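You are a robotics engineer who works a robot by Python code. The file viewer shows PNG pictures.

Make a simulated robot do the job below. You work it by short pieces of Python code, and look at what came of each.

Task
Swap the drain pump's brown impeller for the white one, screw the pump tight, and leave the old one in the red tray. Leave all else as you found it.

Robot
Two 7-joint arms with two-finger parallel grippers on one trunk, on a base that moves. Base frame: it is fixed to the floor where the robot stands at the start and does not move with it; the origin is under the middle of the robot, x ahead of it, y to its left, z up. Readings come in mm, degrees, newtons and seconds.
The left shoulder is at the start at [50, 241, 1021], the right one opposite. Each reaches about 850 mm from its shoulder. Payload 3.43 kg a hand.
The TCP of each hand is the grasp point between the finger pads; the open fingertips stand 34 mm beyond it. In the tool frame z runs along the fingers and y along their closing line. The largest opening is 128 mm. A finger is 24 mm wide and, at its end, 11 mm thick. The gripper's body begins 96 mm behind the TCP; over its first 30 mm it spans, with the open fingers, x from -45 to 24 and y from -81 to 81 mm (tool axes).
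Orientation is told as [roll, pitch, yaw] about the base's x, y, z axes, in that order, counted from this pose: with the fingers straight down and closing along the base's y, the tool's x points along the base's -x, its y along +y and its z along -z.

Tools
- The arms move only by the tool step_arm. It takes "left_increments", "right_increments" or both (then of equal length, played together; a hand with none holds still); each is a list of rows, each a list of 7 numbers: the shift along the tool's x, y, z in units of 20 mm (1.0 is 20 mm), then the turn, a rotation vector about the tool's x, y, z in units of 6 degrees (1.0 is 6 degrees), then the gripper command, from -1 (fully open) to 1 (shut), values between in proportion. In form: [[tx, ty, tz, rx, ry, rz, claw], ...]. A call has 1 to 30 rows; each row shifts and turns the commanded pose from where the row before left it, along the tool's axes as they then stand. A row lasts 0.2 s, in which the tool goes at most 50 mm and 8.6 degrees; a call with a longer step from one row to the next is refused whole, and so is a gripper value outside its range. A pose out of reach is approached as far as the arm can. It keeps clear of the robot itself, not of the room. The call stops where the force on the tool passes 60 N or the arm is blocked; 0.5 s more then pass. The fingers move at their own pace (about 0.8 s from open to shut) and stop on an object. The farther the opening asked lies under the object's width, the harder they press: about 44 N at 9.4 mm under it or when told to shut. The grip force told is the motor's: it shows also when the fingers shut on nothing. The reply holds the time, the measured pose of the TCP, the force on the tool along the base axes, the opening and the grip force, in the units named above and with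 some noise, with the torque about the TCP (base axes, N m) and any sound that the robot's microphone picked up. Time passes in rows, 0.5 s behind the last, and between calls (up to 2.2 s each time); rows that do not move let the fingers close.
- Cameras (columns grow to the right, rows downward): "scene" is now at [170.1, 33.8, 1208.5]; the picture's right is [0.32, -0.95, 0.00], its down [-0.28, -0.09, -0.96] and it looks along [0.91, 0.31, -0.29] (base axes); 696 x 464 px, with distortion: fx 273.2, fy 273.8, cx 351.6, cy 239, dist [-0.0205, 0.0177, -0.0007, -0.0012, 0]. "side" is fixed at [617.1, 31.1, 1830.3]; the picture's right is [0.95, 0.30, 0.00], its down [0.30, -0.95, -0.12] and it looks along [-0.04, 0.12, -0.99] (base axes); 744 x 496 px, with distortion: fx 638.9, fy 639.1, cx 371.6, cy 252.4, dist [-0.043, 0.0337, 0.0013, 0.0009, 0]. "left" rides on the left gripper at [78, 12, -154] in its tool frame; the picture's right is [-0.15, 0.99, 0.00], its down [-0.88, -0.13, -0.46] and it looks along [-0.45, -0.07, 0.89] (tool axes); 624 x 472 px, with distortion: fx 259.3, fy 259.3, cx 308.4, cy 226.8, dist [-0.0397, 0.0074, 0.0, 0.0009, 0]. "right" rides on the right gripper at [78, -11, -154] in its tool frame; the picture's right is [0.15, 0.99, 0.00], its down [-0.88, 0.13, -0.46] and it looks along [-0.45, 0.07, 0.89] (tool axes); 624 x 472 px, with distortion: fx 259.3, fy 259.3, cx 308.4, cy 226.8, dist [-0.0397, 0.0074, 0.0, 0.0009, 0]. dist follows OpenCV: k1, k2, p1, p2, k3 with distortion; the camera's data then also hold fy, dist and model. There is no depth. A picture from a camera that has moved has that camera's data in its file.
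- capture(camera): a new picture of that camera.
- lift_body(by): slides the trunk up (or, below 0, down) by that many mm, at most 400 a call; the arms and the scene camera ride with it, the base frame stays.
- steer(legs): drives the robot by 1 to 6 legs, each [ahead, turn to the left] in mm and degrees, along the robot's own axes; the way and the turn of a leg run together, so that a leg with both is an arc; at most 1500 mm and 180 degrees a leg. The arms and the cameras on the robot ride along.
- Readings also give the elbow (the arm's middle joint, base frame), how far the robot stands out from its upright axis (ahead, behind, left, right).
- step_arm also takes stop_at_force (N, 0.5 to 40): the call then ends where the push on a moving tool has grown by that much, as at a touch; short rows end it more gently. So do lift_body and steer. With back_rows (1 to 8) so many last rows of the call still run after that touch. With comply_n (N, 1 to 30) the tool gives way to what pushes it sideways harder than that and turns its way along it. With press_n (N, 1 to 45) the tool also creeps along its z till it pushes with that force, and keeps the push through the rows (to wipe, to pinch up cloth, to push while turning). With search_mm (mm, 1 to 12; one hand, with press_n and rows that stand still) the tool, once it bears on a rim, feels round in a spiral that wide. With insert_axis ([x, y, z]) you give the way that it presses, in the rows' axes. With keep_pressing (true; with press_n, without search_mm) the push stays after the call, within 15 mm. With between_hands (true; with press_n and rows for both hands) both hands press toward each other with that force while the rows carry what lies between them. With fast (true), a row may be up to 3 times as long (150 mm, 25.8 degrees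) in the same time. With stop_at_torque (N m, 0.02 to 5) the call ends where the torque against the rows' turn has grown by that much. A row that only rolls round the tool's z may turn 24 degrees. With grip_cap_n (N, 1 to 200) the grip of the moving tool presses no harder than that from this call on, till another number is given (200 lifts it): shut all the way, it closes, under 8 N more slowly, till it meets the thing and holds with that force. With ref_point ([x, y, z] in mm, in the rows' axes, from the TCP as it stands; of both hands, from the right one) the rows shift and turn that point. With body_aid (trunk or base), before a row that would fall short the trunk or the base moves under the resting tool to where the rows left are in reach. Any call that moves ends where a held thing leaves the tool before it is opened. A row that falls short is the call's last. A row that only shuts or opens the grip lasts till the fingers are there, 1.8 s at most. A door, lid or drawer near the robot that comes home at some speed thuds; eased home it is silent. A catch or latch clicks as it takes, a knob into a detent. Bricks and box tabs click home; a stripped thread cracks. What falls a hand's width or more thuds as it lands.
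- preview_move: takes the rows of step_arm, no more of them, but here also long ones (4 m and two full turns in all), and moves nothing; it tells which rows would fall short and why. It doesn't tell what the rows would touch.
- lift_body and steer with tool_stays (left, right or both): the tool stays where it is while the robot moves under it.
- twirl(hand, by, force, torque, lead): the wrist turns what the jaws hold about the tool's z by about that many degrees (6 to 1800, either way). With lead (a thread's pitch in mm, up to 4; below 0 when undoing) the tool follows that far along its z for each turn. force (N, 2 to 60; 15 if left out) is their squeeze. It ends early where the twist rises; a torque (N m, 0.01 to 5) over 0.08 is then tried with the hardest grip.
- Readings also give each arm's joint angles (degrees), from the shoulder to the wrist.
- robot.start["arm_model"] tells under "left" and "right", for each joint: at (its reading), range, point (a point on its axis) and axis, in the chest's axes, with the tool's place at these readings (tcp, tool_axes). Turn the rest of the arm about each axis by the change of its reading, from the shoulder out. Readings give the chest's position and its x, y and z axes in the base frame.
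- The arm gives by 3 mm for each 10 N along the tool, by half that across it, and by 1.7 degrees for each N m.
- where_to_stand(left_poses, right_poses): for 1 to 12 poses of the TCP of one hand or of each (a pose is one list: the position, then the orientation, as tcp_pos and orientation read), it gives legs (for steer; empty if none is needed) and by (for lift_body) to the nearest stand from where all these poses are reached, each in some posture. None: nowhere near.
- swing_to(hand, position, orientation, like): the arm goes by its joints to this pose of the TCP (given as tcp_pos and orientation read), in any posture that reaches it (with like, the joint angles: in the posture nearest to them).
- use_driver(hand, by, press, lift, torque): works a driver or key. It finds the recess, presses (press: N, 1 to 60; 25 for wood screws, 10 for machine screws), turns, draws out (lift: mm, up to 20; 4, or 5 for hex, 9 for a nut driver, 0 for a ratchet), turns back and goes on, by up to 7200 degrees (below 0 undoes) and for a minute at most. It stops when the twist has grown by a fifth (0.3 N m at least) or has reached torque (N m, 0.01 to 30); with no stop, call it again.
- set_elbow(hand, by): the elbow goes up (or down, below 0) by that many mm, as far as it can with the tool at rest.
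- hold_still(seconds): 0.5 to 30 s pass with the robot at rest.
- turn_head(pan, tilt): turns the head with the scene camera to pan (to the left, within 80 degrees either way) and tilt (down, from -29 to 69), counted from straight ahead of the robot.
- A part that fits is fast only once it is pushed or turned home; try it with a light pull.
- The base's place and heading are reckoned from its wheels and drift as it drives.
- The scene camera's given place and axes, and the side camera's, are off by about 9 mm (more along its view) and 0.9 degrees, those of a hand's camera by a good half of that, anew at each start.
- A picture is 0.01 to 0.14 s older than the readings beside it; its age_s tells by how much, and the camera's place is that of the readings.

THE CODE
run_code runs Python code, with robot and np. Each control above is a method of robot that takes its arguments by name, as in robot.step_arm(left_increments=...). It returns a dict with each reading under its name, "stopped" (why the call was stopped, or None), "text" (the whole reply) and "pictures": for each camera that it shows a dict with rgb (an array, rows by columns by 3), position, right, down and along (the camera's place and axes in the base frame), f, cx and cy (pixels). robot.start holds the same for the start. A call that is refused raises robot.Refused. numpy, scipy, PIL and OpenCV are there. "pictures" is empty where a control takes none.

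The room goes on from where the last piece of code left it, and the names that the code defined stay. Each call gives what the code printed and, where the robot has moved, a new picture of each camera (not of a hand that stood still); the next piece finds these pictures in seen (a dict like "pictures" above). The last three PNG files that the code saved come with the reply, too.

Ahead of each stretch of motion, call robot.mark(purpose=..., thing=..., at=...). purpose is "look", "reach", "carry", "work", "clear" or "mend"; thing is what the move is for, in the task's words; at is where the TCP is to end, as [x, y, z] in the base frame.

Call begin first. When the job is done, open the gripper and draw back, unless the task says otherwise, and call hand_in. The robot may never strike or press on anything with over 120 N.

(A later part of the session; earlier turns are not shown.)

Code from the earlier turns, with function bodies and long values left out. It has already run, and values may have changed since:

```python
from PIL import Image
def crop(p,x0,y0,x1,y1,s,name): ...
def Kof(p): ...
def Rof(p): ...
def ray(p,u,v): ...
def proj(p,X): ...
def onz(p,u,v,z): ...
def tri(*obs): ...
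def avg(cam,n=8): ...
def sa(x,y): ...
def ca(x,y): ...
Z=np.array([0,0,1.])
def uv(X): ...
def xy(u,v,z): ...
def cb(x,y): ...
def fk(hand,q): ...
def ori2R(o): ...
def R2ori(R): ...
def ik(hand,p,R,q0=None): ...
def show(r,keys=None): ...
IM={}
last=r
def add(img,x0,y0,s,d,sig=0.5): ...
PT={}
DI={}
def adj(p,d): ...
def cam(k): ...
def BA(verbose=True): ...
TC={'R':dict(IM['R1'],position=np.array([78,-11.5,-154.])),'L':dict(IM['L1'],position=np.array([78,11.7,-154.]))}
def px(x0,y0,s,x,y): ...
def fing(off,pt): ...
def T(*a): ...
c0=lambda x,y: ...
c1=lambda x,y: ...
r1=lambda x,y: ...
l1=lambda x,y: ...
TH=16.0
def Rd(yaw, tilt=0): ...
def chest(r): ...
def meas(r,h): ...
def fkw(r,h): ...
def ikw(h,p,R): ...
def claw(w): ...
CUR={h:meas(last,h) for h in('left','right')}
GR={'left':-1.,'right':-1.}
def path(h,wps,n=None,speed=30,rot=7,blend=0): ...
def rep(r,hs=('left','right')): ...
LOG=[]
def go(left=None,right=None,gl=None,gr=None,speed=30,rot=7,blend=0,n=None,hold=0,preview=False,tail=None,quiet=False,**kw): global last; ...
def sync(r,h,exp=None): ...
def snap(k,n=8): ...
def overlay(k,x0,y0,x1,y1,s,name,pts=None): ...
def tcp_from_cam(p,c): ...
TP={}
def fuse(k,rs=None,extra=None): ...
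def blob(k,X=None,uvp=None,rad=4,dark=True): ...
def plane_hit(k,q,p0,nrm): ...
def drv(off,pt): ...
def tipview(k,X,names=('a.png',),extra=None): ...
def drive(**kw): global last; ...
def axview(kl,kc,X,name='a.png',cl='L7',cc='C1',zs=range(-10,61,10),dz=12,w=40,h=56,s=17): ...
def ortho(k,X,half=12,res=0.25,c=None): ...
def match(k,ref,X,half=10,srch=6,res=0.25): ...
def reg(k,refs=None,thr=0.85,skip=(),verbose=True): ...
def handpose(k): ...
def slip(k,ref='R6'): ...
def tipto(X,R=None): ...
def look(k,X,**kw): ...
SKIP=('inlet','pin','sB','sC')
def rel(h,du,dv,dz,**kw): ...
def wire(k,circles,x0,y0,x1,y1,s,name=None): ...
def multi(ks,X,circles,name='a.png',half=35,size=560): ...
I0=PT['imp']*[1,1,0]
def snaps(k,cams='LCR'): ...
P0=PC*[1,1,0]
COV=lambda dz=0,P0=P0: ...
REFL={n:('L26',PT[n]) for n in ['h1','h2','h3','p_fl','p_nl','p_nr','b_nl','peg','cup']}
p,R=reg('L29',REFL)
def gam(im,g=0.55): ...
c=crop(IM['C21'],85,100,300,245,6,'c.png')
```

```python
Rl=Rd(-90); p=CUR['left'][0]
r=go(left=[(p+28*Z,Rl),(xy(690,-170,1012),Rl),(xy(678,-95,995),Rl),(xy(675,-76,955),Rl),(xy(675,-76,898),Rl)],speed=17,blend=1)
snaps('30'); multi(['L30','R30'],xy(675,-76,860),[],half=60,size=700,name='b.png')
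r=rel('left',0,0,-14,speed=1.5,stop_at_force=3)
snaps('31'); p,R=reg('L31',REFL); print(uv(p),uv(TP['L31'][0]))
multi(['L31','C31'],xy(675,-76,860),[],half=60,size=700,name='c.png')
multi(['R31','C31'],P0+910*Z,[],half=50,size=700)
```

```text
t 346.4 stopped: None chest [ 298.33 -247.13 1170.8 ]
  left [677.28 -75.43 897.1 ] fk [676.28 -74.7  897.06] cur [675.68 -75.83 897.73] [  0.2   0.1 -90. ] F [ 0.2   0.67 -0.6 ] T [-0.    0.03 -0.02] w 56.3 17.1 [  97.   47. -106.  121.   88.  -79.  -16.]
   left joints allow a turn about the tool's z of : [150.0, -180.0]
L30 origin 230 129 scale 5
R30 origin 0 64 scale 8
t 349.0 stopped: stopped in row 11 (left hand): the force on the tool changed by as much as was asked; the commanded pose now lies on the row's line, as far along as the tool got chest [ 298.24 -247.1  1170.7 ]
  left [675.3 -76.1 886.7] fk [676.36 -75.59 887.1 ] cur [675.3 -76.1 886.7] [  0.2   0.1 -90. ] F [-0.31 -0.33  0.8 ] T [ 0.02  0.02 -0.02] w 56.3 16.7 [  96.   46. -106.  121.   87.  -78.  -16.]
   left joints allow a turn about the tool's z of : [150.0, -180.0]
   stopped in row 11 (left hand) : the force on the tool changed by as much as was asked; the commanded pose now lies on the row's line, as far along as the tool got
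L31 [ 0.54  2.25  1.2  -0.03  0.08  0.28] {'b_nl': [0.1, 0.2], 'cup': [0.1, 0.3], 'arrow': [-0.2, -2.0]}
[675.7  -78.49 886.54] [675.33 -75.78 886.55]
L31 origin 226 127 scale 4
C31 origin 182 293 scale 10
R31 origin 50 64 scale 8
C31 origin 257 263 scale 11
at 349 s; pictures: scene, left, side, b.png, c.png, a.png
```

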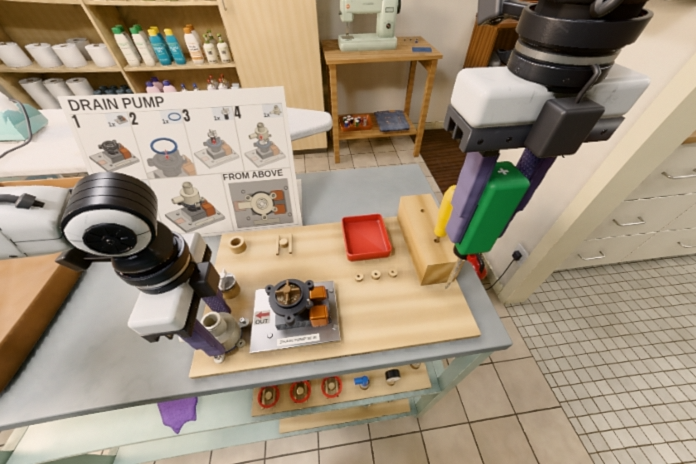

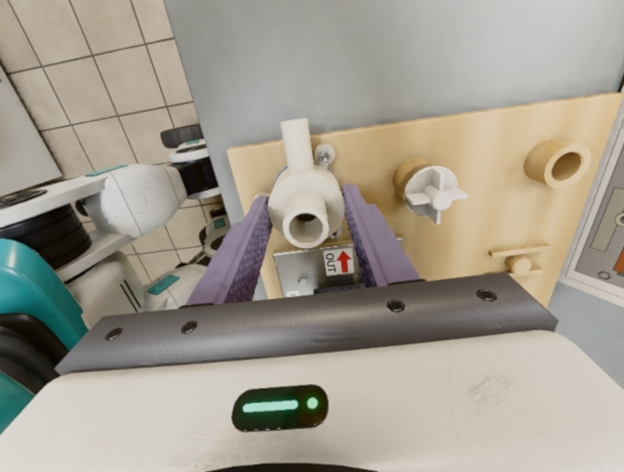

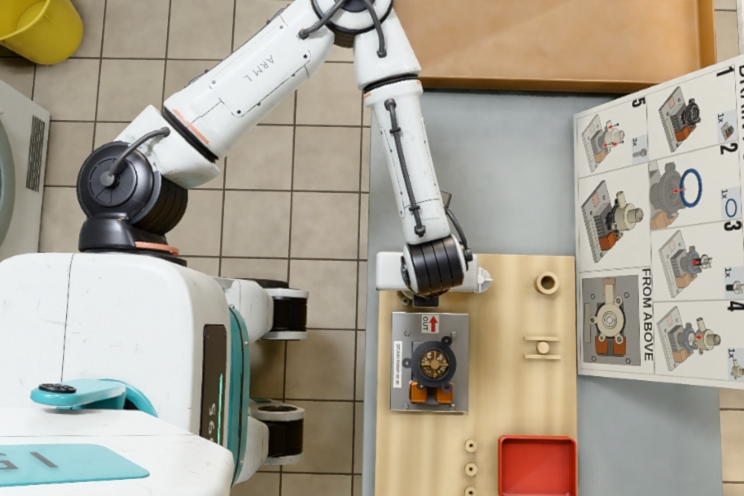

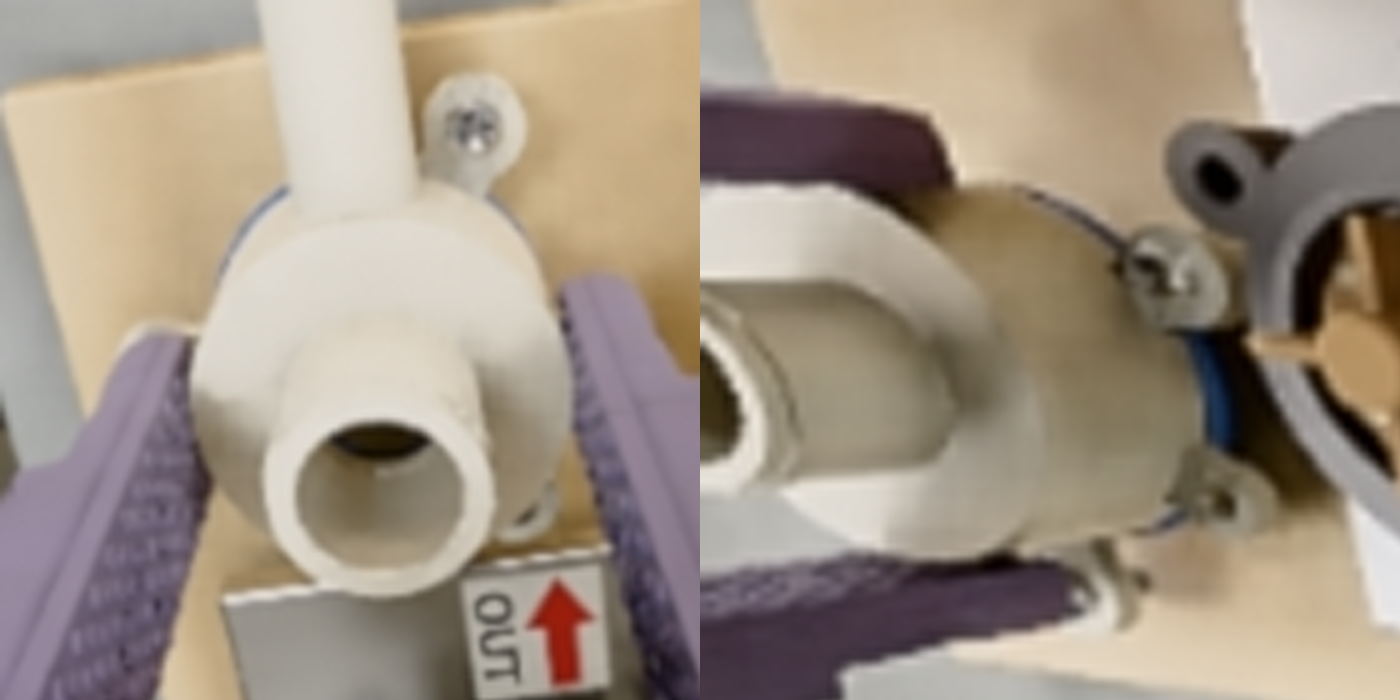

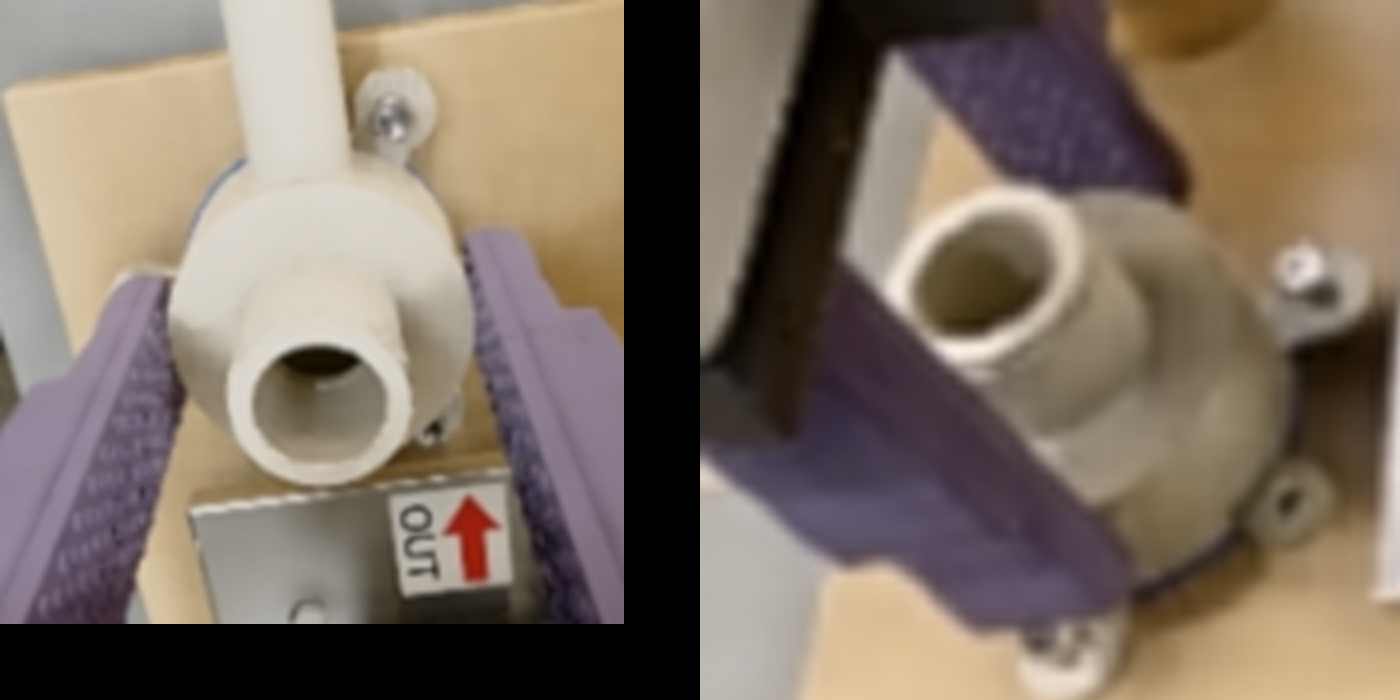

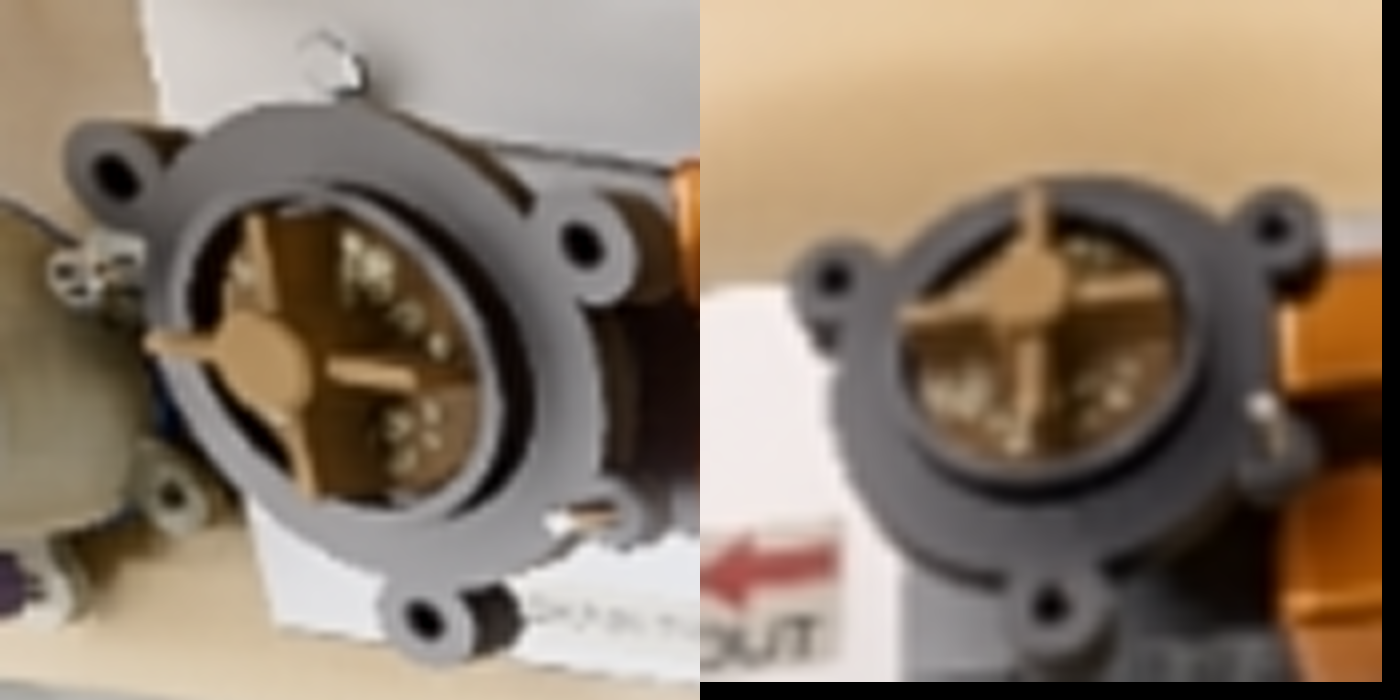

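```python
SETPOSE=TP['L31']; DI['L31']=np.zeros(6)
reg('R31',skip=SKIP+('arrow','impd'))
REFC={n:('C1',PT[n]) for n in ['h1','h2','h3','p_nl','p_nr','p_fr','b_nl','b_nr','peg','cup','b_fl']}
reg('C31',REFC) if False else None
TC['C']=TC['L']
reg('C31',REFC)
rr=lambda x,y:('R31',px(50,64,8,x,y)); cc=lambda x,y:('C31',px(257,263,11,x-700,y))
for n,a,b in [('hub',(261,362),(1027,284)),('vane L',(148,343),(900,318)),('vane R',(414,381),(1163,289)),('vane far',(250,217),(1033,190)),('vane near',(308,497),(1027,402)),('bossA',(425,621),(1051,605)),('bossB',(116,176),(833,277)),('bossC',(582,242),(1273,229)),('pin',(556,523),(1262,404)),('collar c',(335,355),(1046,337))]:
    print(n,*T(rr(*a),cc(*b)))
multi(['R31','C31'],P0+910*Z,[(P0+909*Z,20.5),(P0+909*Z,23),(P0+902*Z,33)],half=50,size=700)
Image.fromarray(gam(np.array(Image.open('a.png')),0.7)).save('a.png')
multi(['L31','L27'],I0+870*Z,[(I0+888.7*Z,6),(I0+884*Z,19),(I0+869*Z,19),(I0+855.6*Z,16)],half=40,size=700,name='b.png')
```

```text
R31 [ 0.66  0.18 -0.46 -0.03  0.05 -0.01] {'h1': [0.0, -0.0], 'p_fl': [0.1, 0.2], 'p_nl': [-0.4, -0.1], 'b_nr': [0.3, -0.0]}
C31 [ 0.03  0.16 -0.02 -0.02  0.01  0.  ] {'h1': [-0.0, -0.1], 'h2': [-0.0, 0.0], 'h3': [-0.0, -0.0], 'p_nr': [0.0, 0.2], 'p_fr': [0.1, -0.0], 'b_nl': [0.0, -0.1], 'b_nr': [-0.0, 0.0], 'peg': [-0.0, -0.1], 'cup': [0.0, 0.0], 'b_fl': [-0.0, 0.1]}
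hub [ 694.87 -198.8   926.84] [0.16 0.16]
vane L [ 694.83 -180.08  922.61] [0.03 0.03]
vane R [ 694.1  -216.99  922.5 ] [0.19 0.19]
vane far [ 712.89 -199.    923.45] [0.12 0.12]
vane near [ 677.19 -198.72  924.2 ] [0.64 0.64]
bossA [ 656.53 -198.2   904.83] [0.22 0.22]
bossB [ 714.53 -165.96  904.78] [0.23 0.23]
bossC [ 713.53 -231.61  903.87] [0.07 0.07]
pin [ 676.26 -229.86  917.2 ] [0.17 0.17]
collar c [ 694.9  -198.71  912.42] [0.1 0.1]
R31 origin 49 64 scale 8
C31 origin 257 263 scale 11
L31 origin 376 140 scale 6
L27 origin 321 0 scale 7
at 349 s; pictures: a.png, b.png
```

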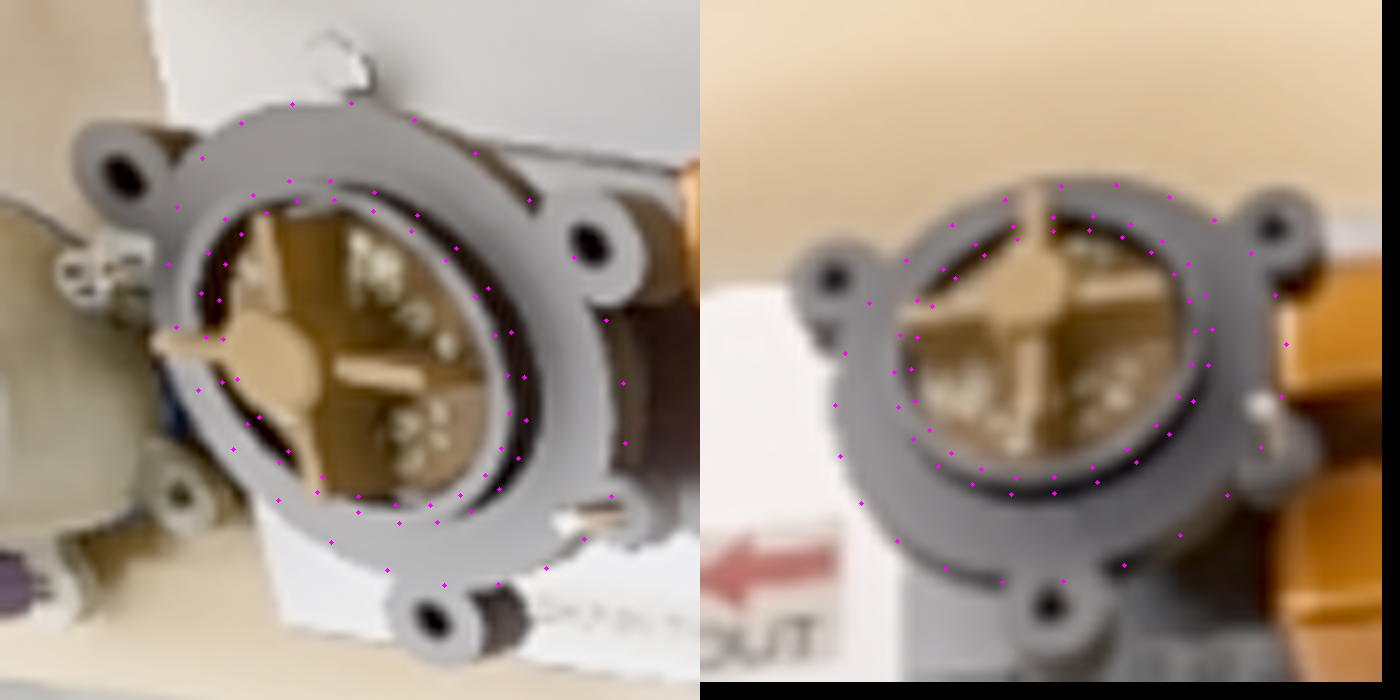

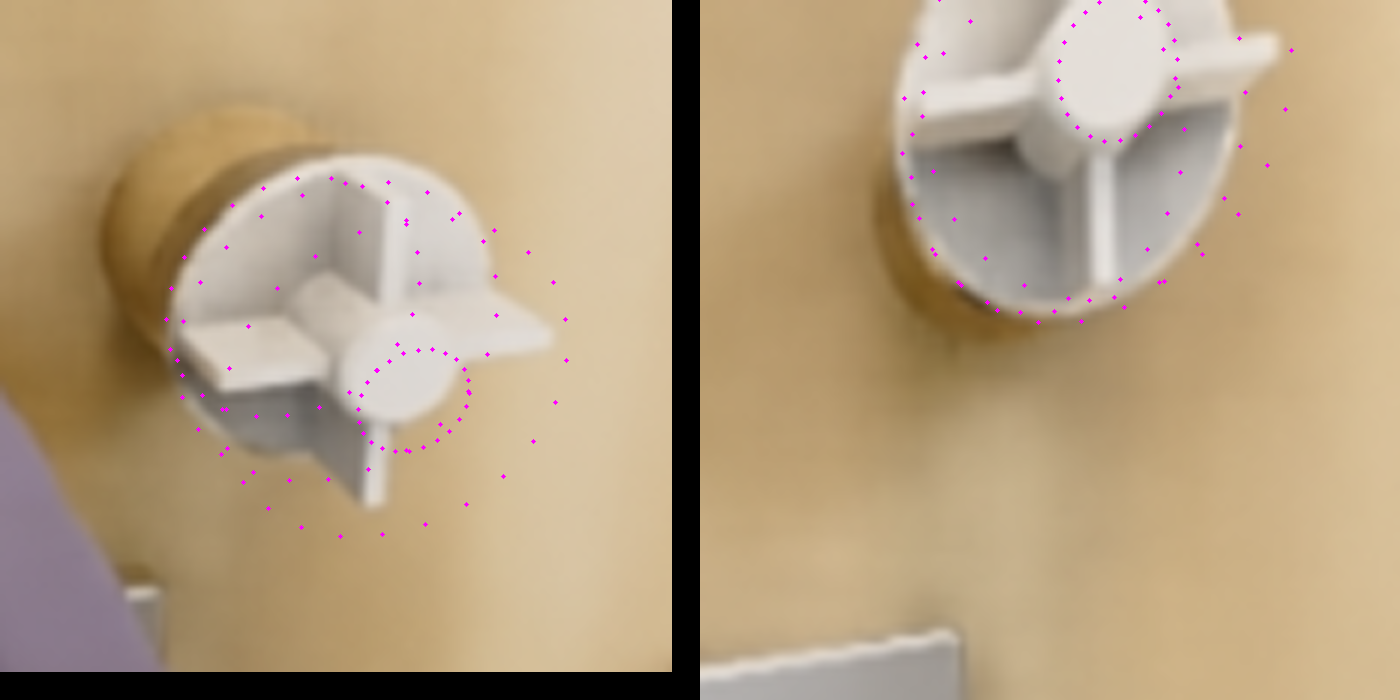

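```python
def go2(h,wps,sched,speed=25,rot=7,blend=1,pre=0,n=None,**kw):
    # sched: {row index: claw}; pre: still rows ahead
    global last
    n=n or path(h,wps,None,speed,rot); rows,end=path(h,wps,n,speed,rot,blend); rows=[[0]*6]*pre+rows; g=GR[h]; out=[]
    for i,x in enumerate(rows): g=sched.get(i,g); out.append([float(a) for a in x]+[g])
    r=robot.step_arm(**{h+'_increments':out},**kw); last=r; LOG.append(r); GR[h]=g; sync(r,h,None if r['stopped'] else end); rep(r,[h]); return r
CUR['left']=(SETPOSE[0]+xy(0.2,0,0),SETPOSE[1])
robot.mark(purpose='clear',thing='pump cover',at=xy(675,-76,950).tolist())
r=go(left=[(CUR['left'][0],None)],gl=claw(72),n=1,hold=0)
snaps('32','L')
robot.mark(purpose='reach',thing='brown impeller',at=xy(694.8,-198,949).tolist())
r=go2('left',[(xy(675.5,-76,955),Rl),(xy(682,-120,985),Rl),(xy(694.8,-197.8,990),Rl),(xy(694.8,-197.8,968),Rl)],{3:claw(52)})
snaps('33'); p,R=reg('L33',REFL); print(uv(p),R2ori(R)-[0,0,TH],uv(TP['L33'][0]))
B0=xy(694.8,-198.7,0)
multi(['L33','C33'],B0+915*Z,[(B0+926.8*Z,6),(B0+923*Z,18.3),(B0+912.4*Z,23)],half=45,size=700)
crop(IM['L33'],220,0,420,110,6,'b.png');
```

```text
t 349.8 stopped: None chest [ 298.33 -247.13 1170.8 ]
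  left [675.5  -76.16 886.6 ] fk [676.42 -75.64 887.16] cur [675.52 -75.89 886.57] [  0.2   0.1 -90. ] F [ 0.06  0.19 -0.1 ] T [-0.02  0.01  0.04] w 71.8 0.0 [  96.   46. -106.  121.   87.  -78.  -16.]
   left_mean force : [-0.22, 0.07, 0.12]
   right_mean force : [0.05, 0.08, -3.22]
   left joints allow a turn about the tool's z of : [150.0, -180.0]
t 352.3 stopped: None chest [ 298.24 -247.1  1170.7 ]
  left [ 694.33 -196.03  968.  ] fk [ 695.6  -195.79  967.95] cur [ 694.66 -197.27  968.  ] [ -0.2   0.1 -90.1] F [ 0.22  0.04 -0.3 ] T [ 0.03 -0.01 -0.03] w 52.1 0.0 [102.  24. -97. 107. 100. -85.  -8.]
   left joints allow a turn about the tool's z of : [160.0, -210.0]
L33 [ 0.59  0.8   1.37 -0.1  -0.03  0.08] {'p_fl': [0.1, 0.2], 'p_nl': [-0.1, -0.3], 'peg': [-0.0, 0.1], 'bolt1': [-0.1, -0.1], 'bolt2': [0.2, 0.2], 'arrow': [0.1, 0.1], 'lab': [0.1, 0.1], 'rail1': [-0.1, 0.1], 'rail2': [-0.0, -0.3]}
[ 694.5  -197.69  966.9 ] [ -0.22  -0.04 -90.21] [ 694.27 -196.03  967.62]
L33 origin 255 145 scale 7
C33 origin 259 264 scale 12
at 352 s; pictures: scene, left, side, a.png, b.png
```

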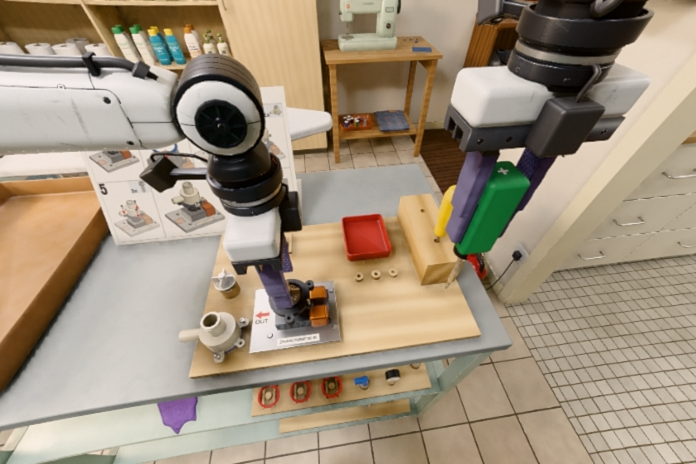

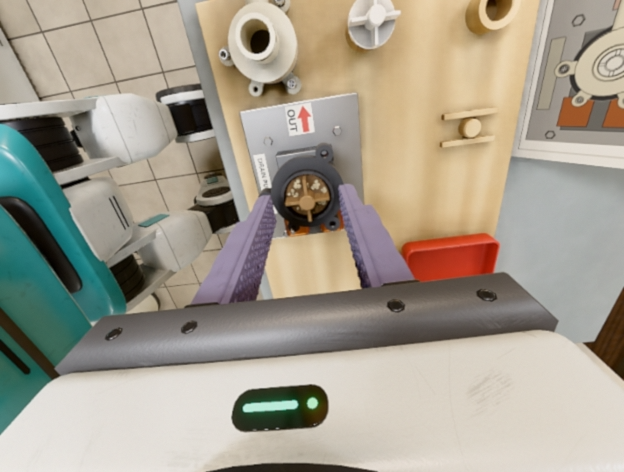

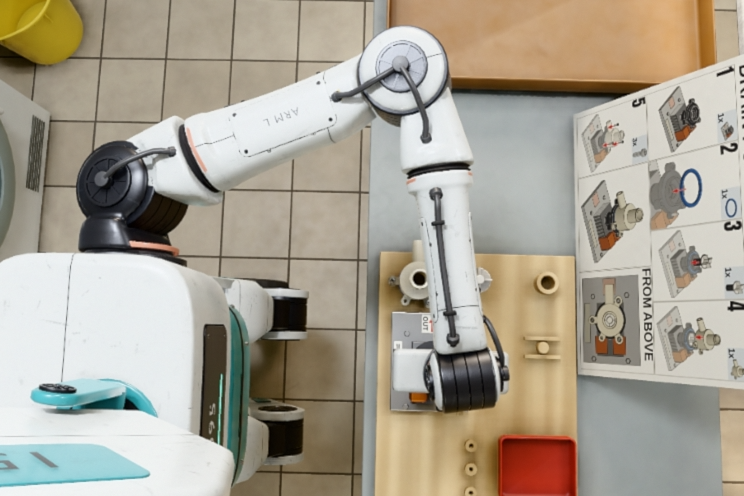

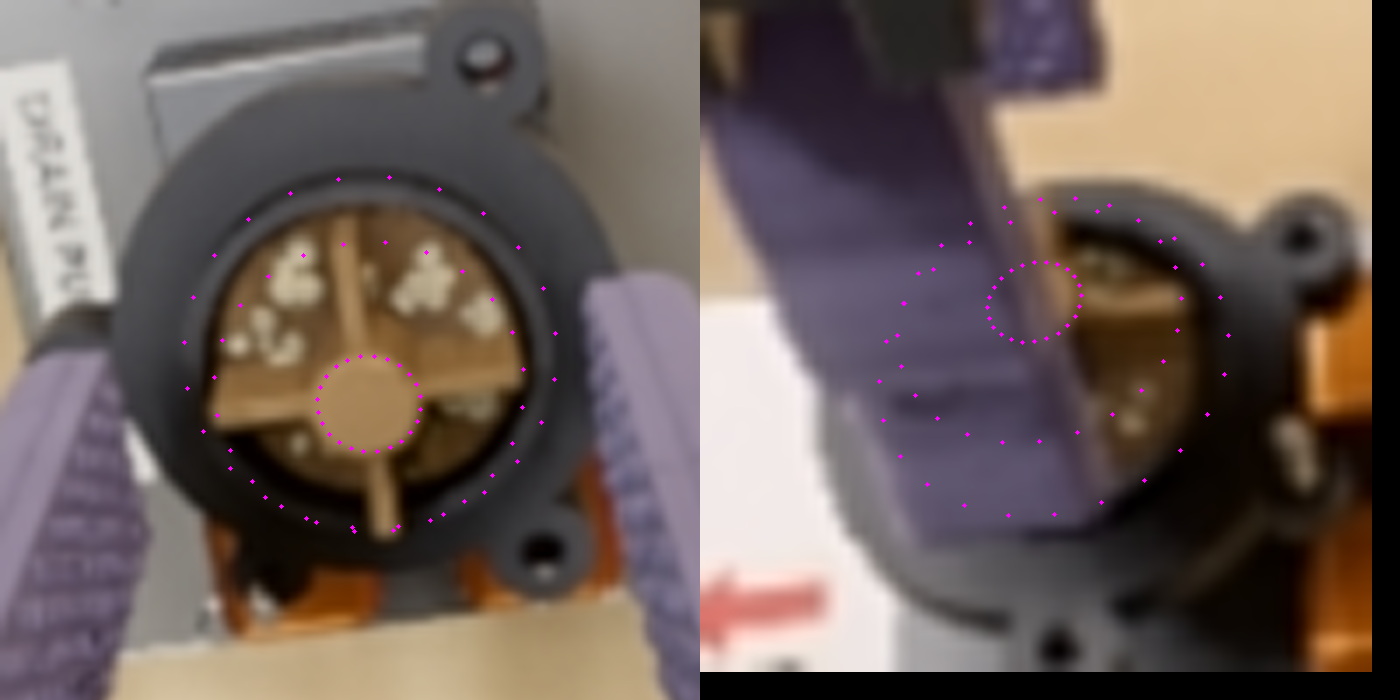

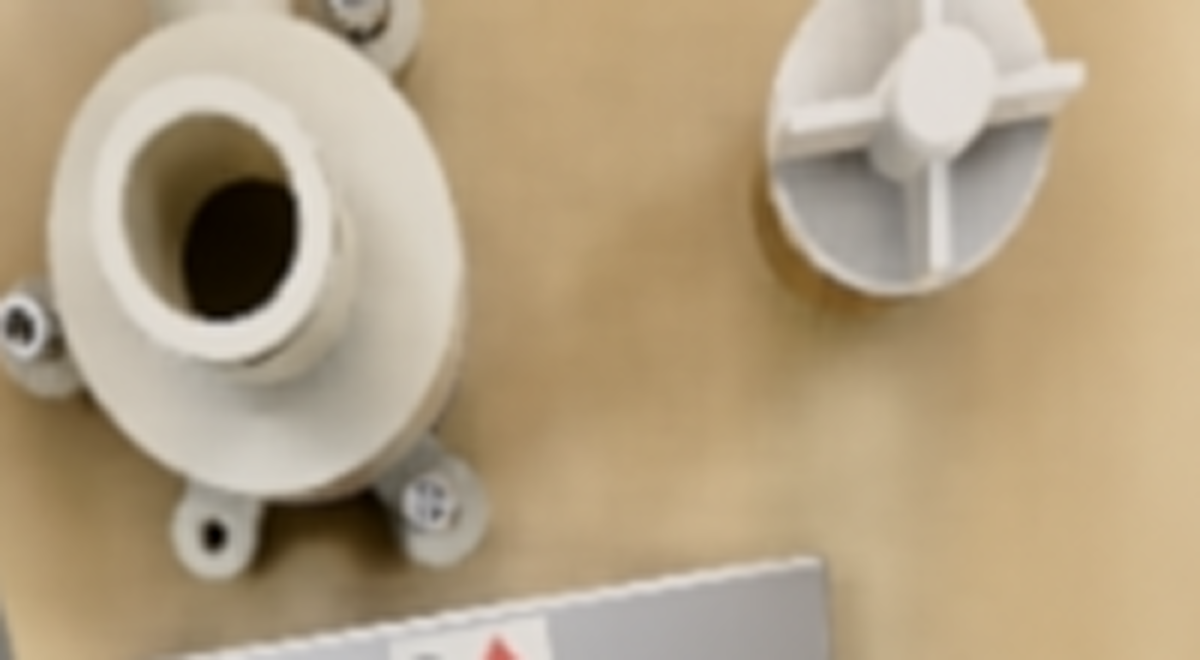

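```python
CUR['left']=handpose('L33')
r=go(left=[(xy(694.7,-198.7,948.0),Rl)],speed=5,stop_at_force=5)
r=go(left=[(CUR['left'][0],None)],gl=1,n=1,hold=2,grip_cap_n=25)
snaps('34'); p,R=reg('L34',REFL); print(uv(p),R2ori(R)-[0,0,TH],uv(TP['L34'][0])); IMPPOSE=(p,R)
multi(['L34','R34'],B0+915*Z,[],half=45,size=700,name='b.png')
if 32<r['left_grip_width']<40:
    robot.mark(purpose='work',thing='brown impeller',at=xy(694.7,-198.7,1005).tolist())
    r=rel('left',0,0,56,speed=4.5,stop_at_force=18)
    snaps('35'); p,R=reg('L35',REFL); print(uv(p))
    multi(['L35','R35'],B0+935*Z,[],half=55,size=700)
```

```text
t 353.6 stopped: None chest [ 298.24 -247.1  1171.4 ]
  left [ 694.04 -197.72  949.4 ] fk [ 694.69 -197.68  948.78] cur [ 694.5  -198.41  948.42] [  0.3  -0.1 -89.6] F [-0.5   0.77  0.  ] T [-0.02 -0.02  0.02] w 52.1 0.0 [ 101.   24. -100.  108.   98.  -82.   -7.]
   left joints allow a turn about the tool's z of : [160.0, -180.0]
t 355.4 stopped: None chest [ 298.24 -247.1  1171.4 ]
  left [ 694.09 -199.3   949.6 ] fk [ 695.17 -198.28  949.95] cur [ 694.38 -198.67  948.77] [  0.3   0.  -89.6] F [-0.21 -0.35  0.2 ] T [ 0.01 -0.02  0.02] w 35.9 25.4 [101.  23. -99. 107.  98. -82.  -7.]
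   left_mean force : [-0.27, 0.06, 0.34]
   right_mean force : [0.06, 0.04, -3.12]
   left joints allow a turn about the tool's z of : [160.0, -180.0]
L34 [-0.02  0.37  1.03 -0.06 -0.04  0.11] {'p_fl': [-0.5, 0.3], 'p_nl': [-0.1, -0.3], 'peg': [-0.0, 0.1], 'bolt2': [0.1, -0.0], 'arrow': [0.1, 0.1], 'lab': [0.1, -0.1], 'rail1': [-0.0, 0.1], 'rail2': [0.2, -0.1]}
[ 694.54 -199.38  949.17] [  0.2   -0.1  -89.74] [ 694.81 -198.45  949.83]
L34 origin 250 147 scale 6
R34 origin 50 68 scale 9
t 357.2 stopped: stopped in row 7 (left hand): the held thing left the tool; the commanded pose is now the measured one chest [ 298.24 -247.1  1171.4 ]
  left [ 694.4  -198.25  976.1 ] fk [ 694.75 -197.68  977.61] cur [ 694.4  -198.25  976.1 ] [  0.4  -0.1 -89.6] F [ 0.73 -0.01  0.  ] T [-0.01  0.01 -0.02] w 30.7 0.1 [103.  24. -97. 107. 101. -85.  -7.]
   left joints allow a turn about the tool's z of : [160.0, -210.0]
   stopped in row 7 (left hand) : the held thing left the tool; the commanded pose is now the measured one
L35 [ 0.28  0.56  0.81 -0.09 -0.01  0.07] {'p_fl': [-0.3, 0.3], 'p_nl': [-0.1, -0.2], 'peg': [-0.1, 0.0], 'bolt1': [-0.0, -0.2], 'bolt2': [0.2, 0.1], 'arrow': [0.1, 0.1], 'lab': [0.1, 0.0], 'rail1': [-0.1, 0.1], 'rail2': [0.1, -0.1]}
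[ 694.38 -198.85  976.4 ]
L35 origin 239 133 scale 5
R35 origin 24 56 scale 7
at 358 s; pictures: scene, left, side, b.png, a.png
```

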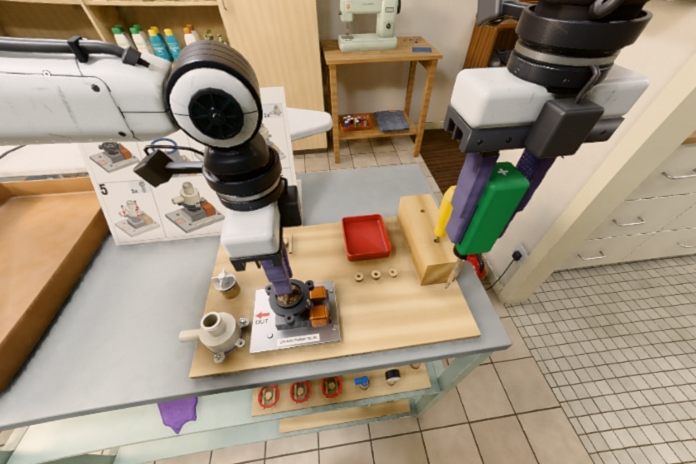

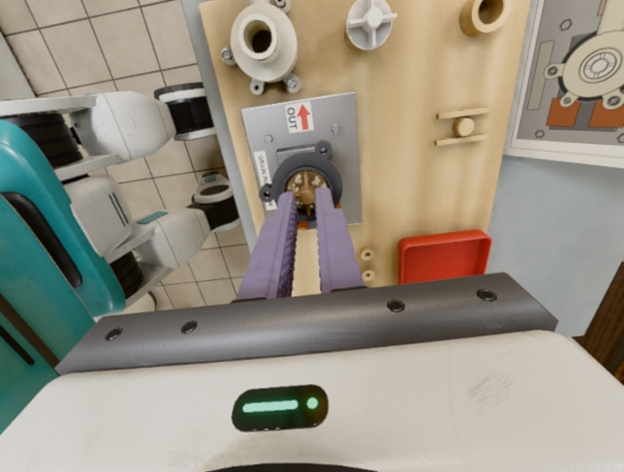

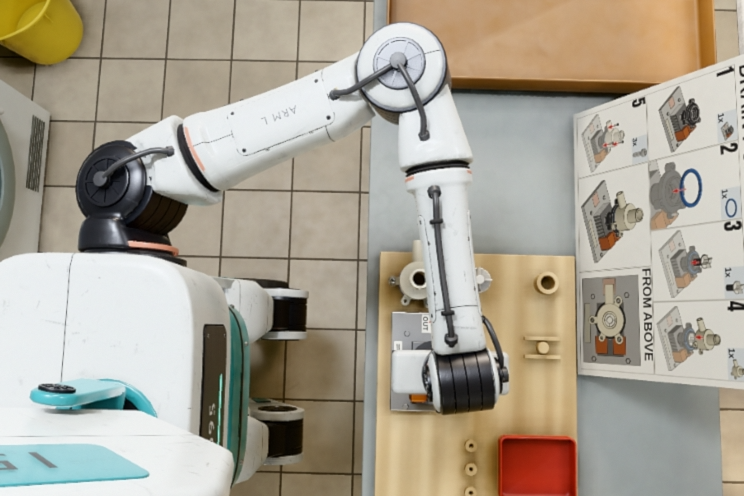

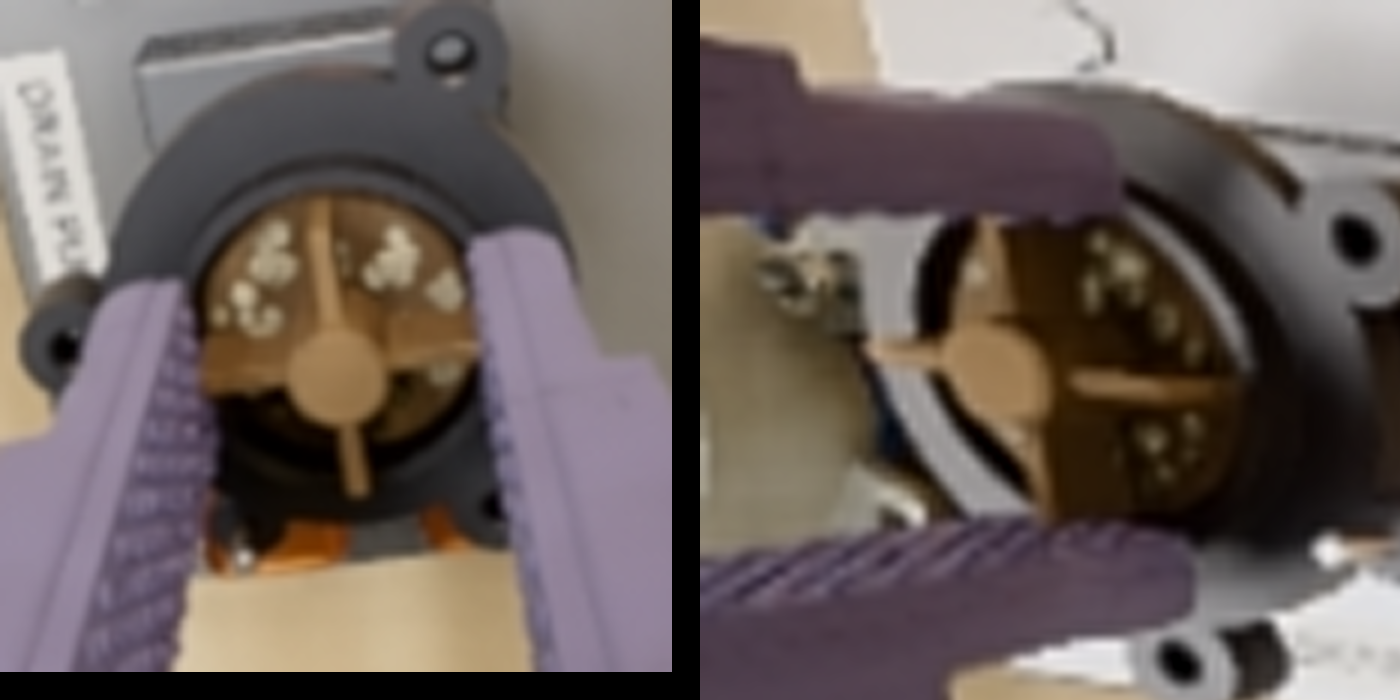

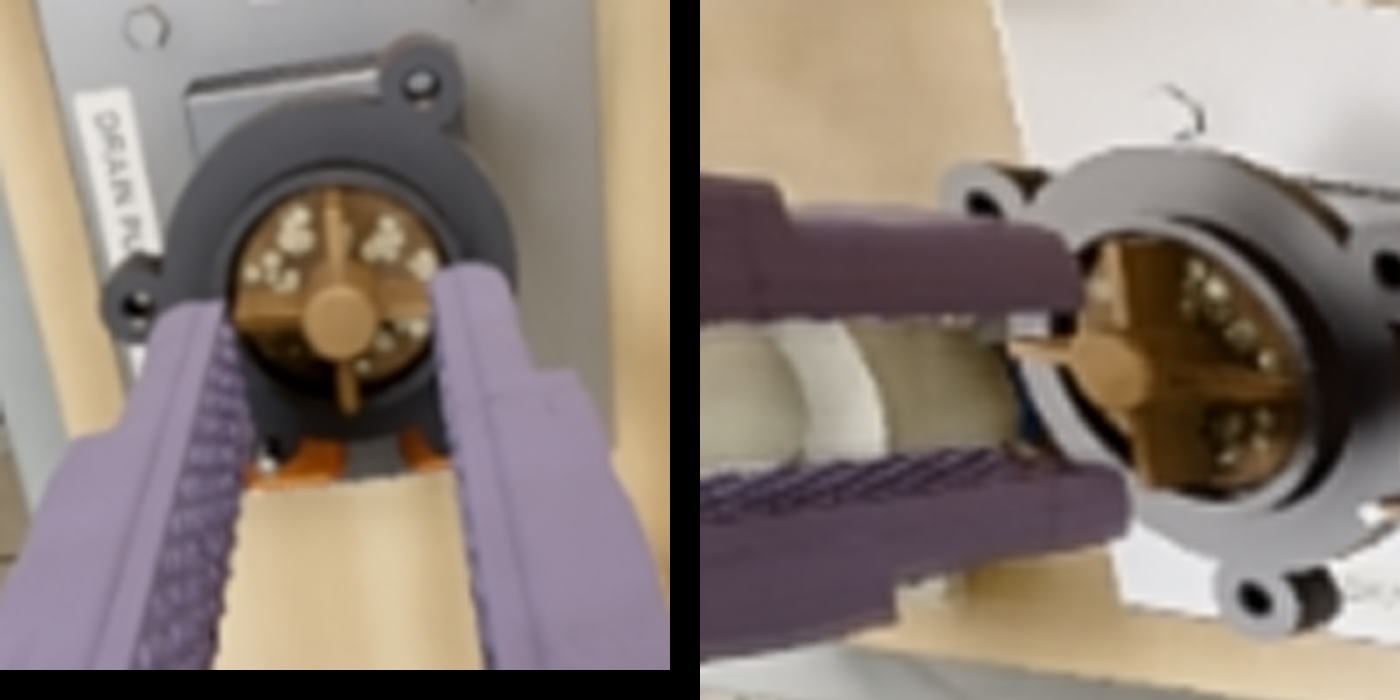

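```python
CUR['left']=handpose('L35')
robot.mark(purpose='mend',thing='brown impeller',at=xy(694.7,-198.7,946.5).tolist())
r=go(left=[(xy(694.7,-198.7,962),Rl)],gl=claw(46),n=3,grip_cap_n=200)
r=go(left=[(xy(694.7,-198.7,944.5),Rl)],speed=2.5,stop_at_force=3)
snaps('36'); p,R=reg('L36',REFL); print(uv(p),R2ori(R)-[0,0,TH],uv(TP['L36'][0]))
multi(['L36','R36'],B0+915*Z,[],half=45,size=700)
```

```text
t 358.8 stopped: None chest [ 298.21 -247.2  1171.4 ]
  left [ 694.87 -198.07  963.1 ] fk [ 695.67 -196.95  961.96] cur [ 694.75 -198.51  962.33] [  0.3   0.  -89.6] F [-0.21  0.69 -0.1 ] T [-0.03  0.04 -0.04] w 46.4 0.0 [102.  24. -98. 107.  99. -84.  -7.]
   left joints allow a turn about the tool's z of : [160.0, -210.0]
t 361.3 stopped: stopped in row 9 (left hand): the force on the tool changed by as much as was asked; the commanded pose now lies on the row's line, as far along as the tool got chest [ 298.24 -247.1  1171.3 ]
  left [ 694.92 -198.61  947.7 ] fk [ 696.21 -197.63  947.97] cur [ 694.92 -198.61  947.7 ] [  0.    0.  -89.9] F [0.69 0.21 0.5 ] T [ 0.04 -0.    0.03] w 46.4 0.0 [100.  24. -99. 107.  98. -83.  -8.]
   left joints allow a turn about the tool's z of : [160.0, -180.0]
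   stopped in row 9 (left hand) : the force on the tool changed by as much as was asked; the commanded pose now lies on the row's line, as far along as the tool got
L36 [ 0.29  0.35  0.95 -0.06 -0.03  0.13] {'p_fl': [-0.3, 0.2], 'p_nl': [-0.2, -0.4], 'peg': [-0.0, 0.0], 'bolt1': [0.1, -0.2], 'bolt2': [0.2, -0.0], 'arrow': [0.1, 0.2], 'lab': [0.1, 0.1], 'rail1': [-0.1, 0.2], 'rail2': [0.1, -0.1]}
[ 695.26 -198.84  947.19] [ -0.05  -0.07 -90.07] [ 695.21 -197.93  947.8 ]
L36 origin 248 147 scale 6
R36 origin 50 68 scale 9
at 361 s; pictures: scene, left, side, a.png
```

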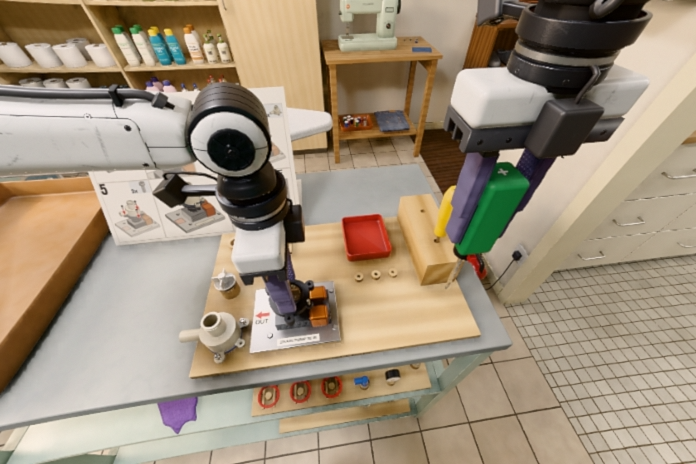

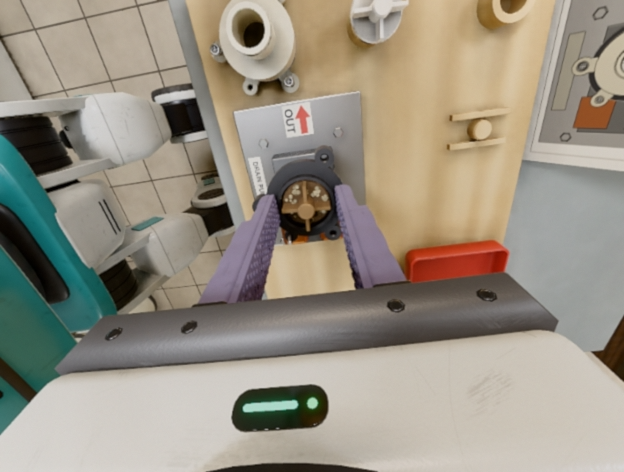

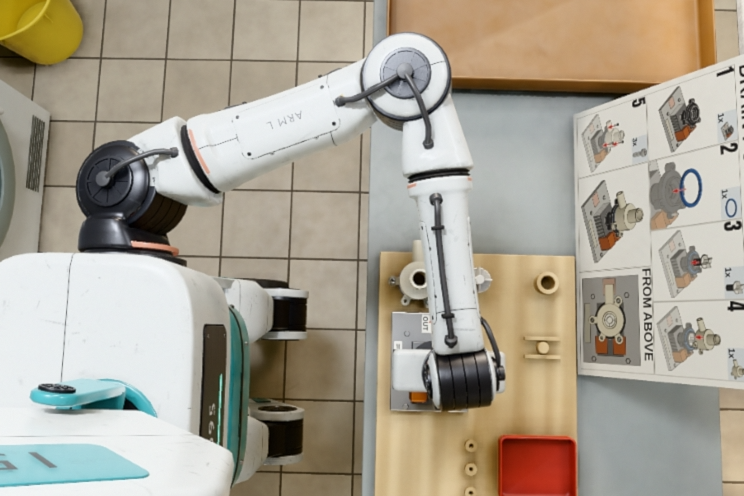

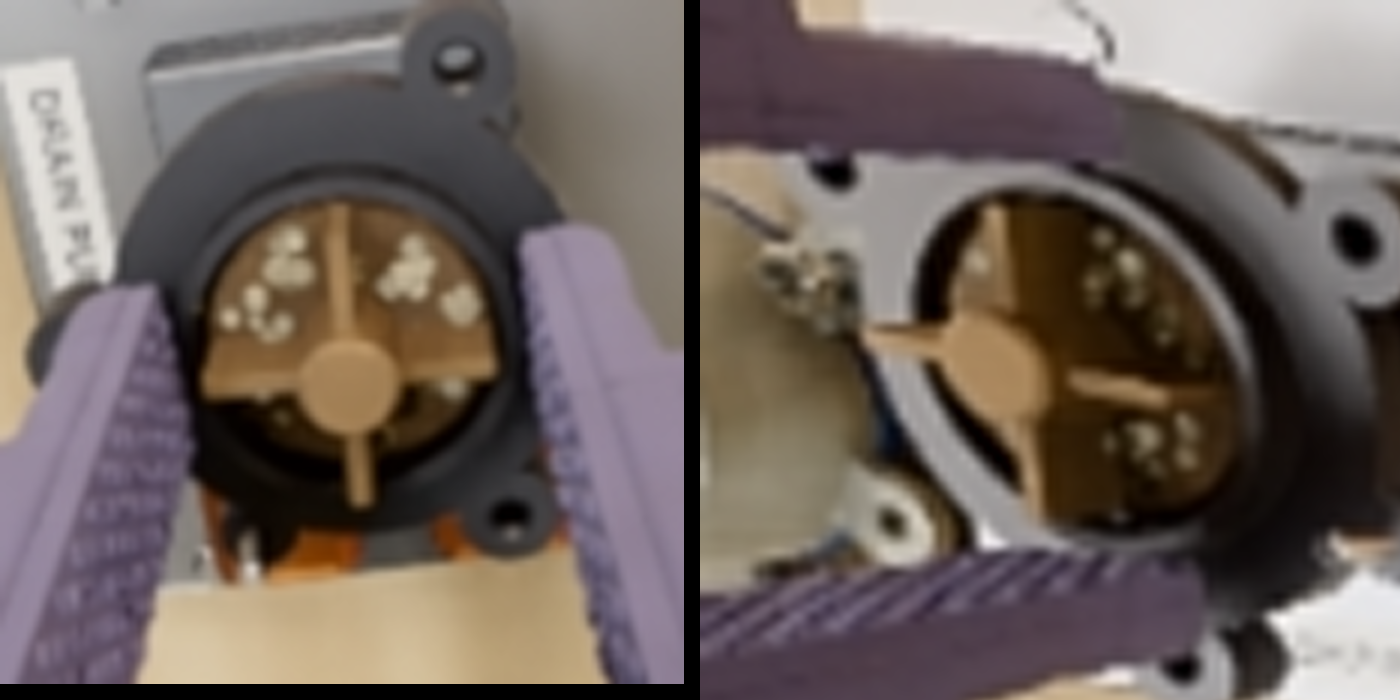

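```python
CUR['left']=handpose('L36')
r=go(left=[(CUR['left'][0]+xy(-0.5,0,0),None)],gl=1,n=1,hold=3)
r=rel('left',0,0,6,speed=1.2,hold=3)
snaps('37'); p,R=reg('L37',REFL); print(uv(p),R2ori(R)-[0,0,TH],uv(TP['L37'][0]))
multi(['L37','R37'],B0+915*Z,[(B0+926.8*Z,6)],half=45,size=700)
```

```text
t 362.7 stopped: None chest [ 298.24 -247.1  1171.4 ]
  left [ 694.61 -197.89  948.  ] fk [ 695.   -197.3   947.89] cur [ 694.71 -198.56  947.43] [  0.   0. -90.] F [ 0.04 -0.22  1.2 ] T [ 0.01 -0.02 -0.02] w 36.0 43.8 [100.  24. -99. 107.  98. -83.  -8.]
   left_mean force : [0.04, -0.14, 0.53]
   right_mean force : [-0.38, 0.36, -3.28]
   left joints allow a turn about the tool's z of : [160.0, -180.0]
t 364.6 stopped: None chest [ 298.4  -247.25 1171.4 ]
  left [ 694.08 -197.94  953.6 ] fk [ 695.17 -196.8   953.59] cur [ 694.52 -198.37  953.48] [  0.1  -0.1 -90. ] F [ 1.   -0.51 -1.1 ] T [-0.02 -0.05  0.  ] w 36.0 44.1 [100.  24. -98. 107.  98. -83.  -7.]
   left_mean force : [1.04, -0.98, -0.29]
   right_mean force : [0.01, 0.16, -3.48]
   left joints allow a turn about the tool's z of : [160.0, -180.0]
L37 [ 0.17  0.59  1.15 -0.08 -0.02  0.14] {'p_fl': [-0.2, 0.3], 'p_nl': [-0.1, -0.3], 'peg': [0.1, 0.1], 'arrow': [0.1, 0.1], 'lab': [0.1, -0.1], 'rail1': [-0.1, 0.2], 'rail2': [0.1, -0.2]}
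[ 694.07 -198.63  952.57] [  0.02  -0.16 -90.12] [ 694.15 -197.34  953.21]
L37 origin 251 146 scale 6
R37 origin 50 68 scale 9
at 365 s; pictures: scene, left, side, a.png
```

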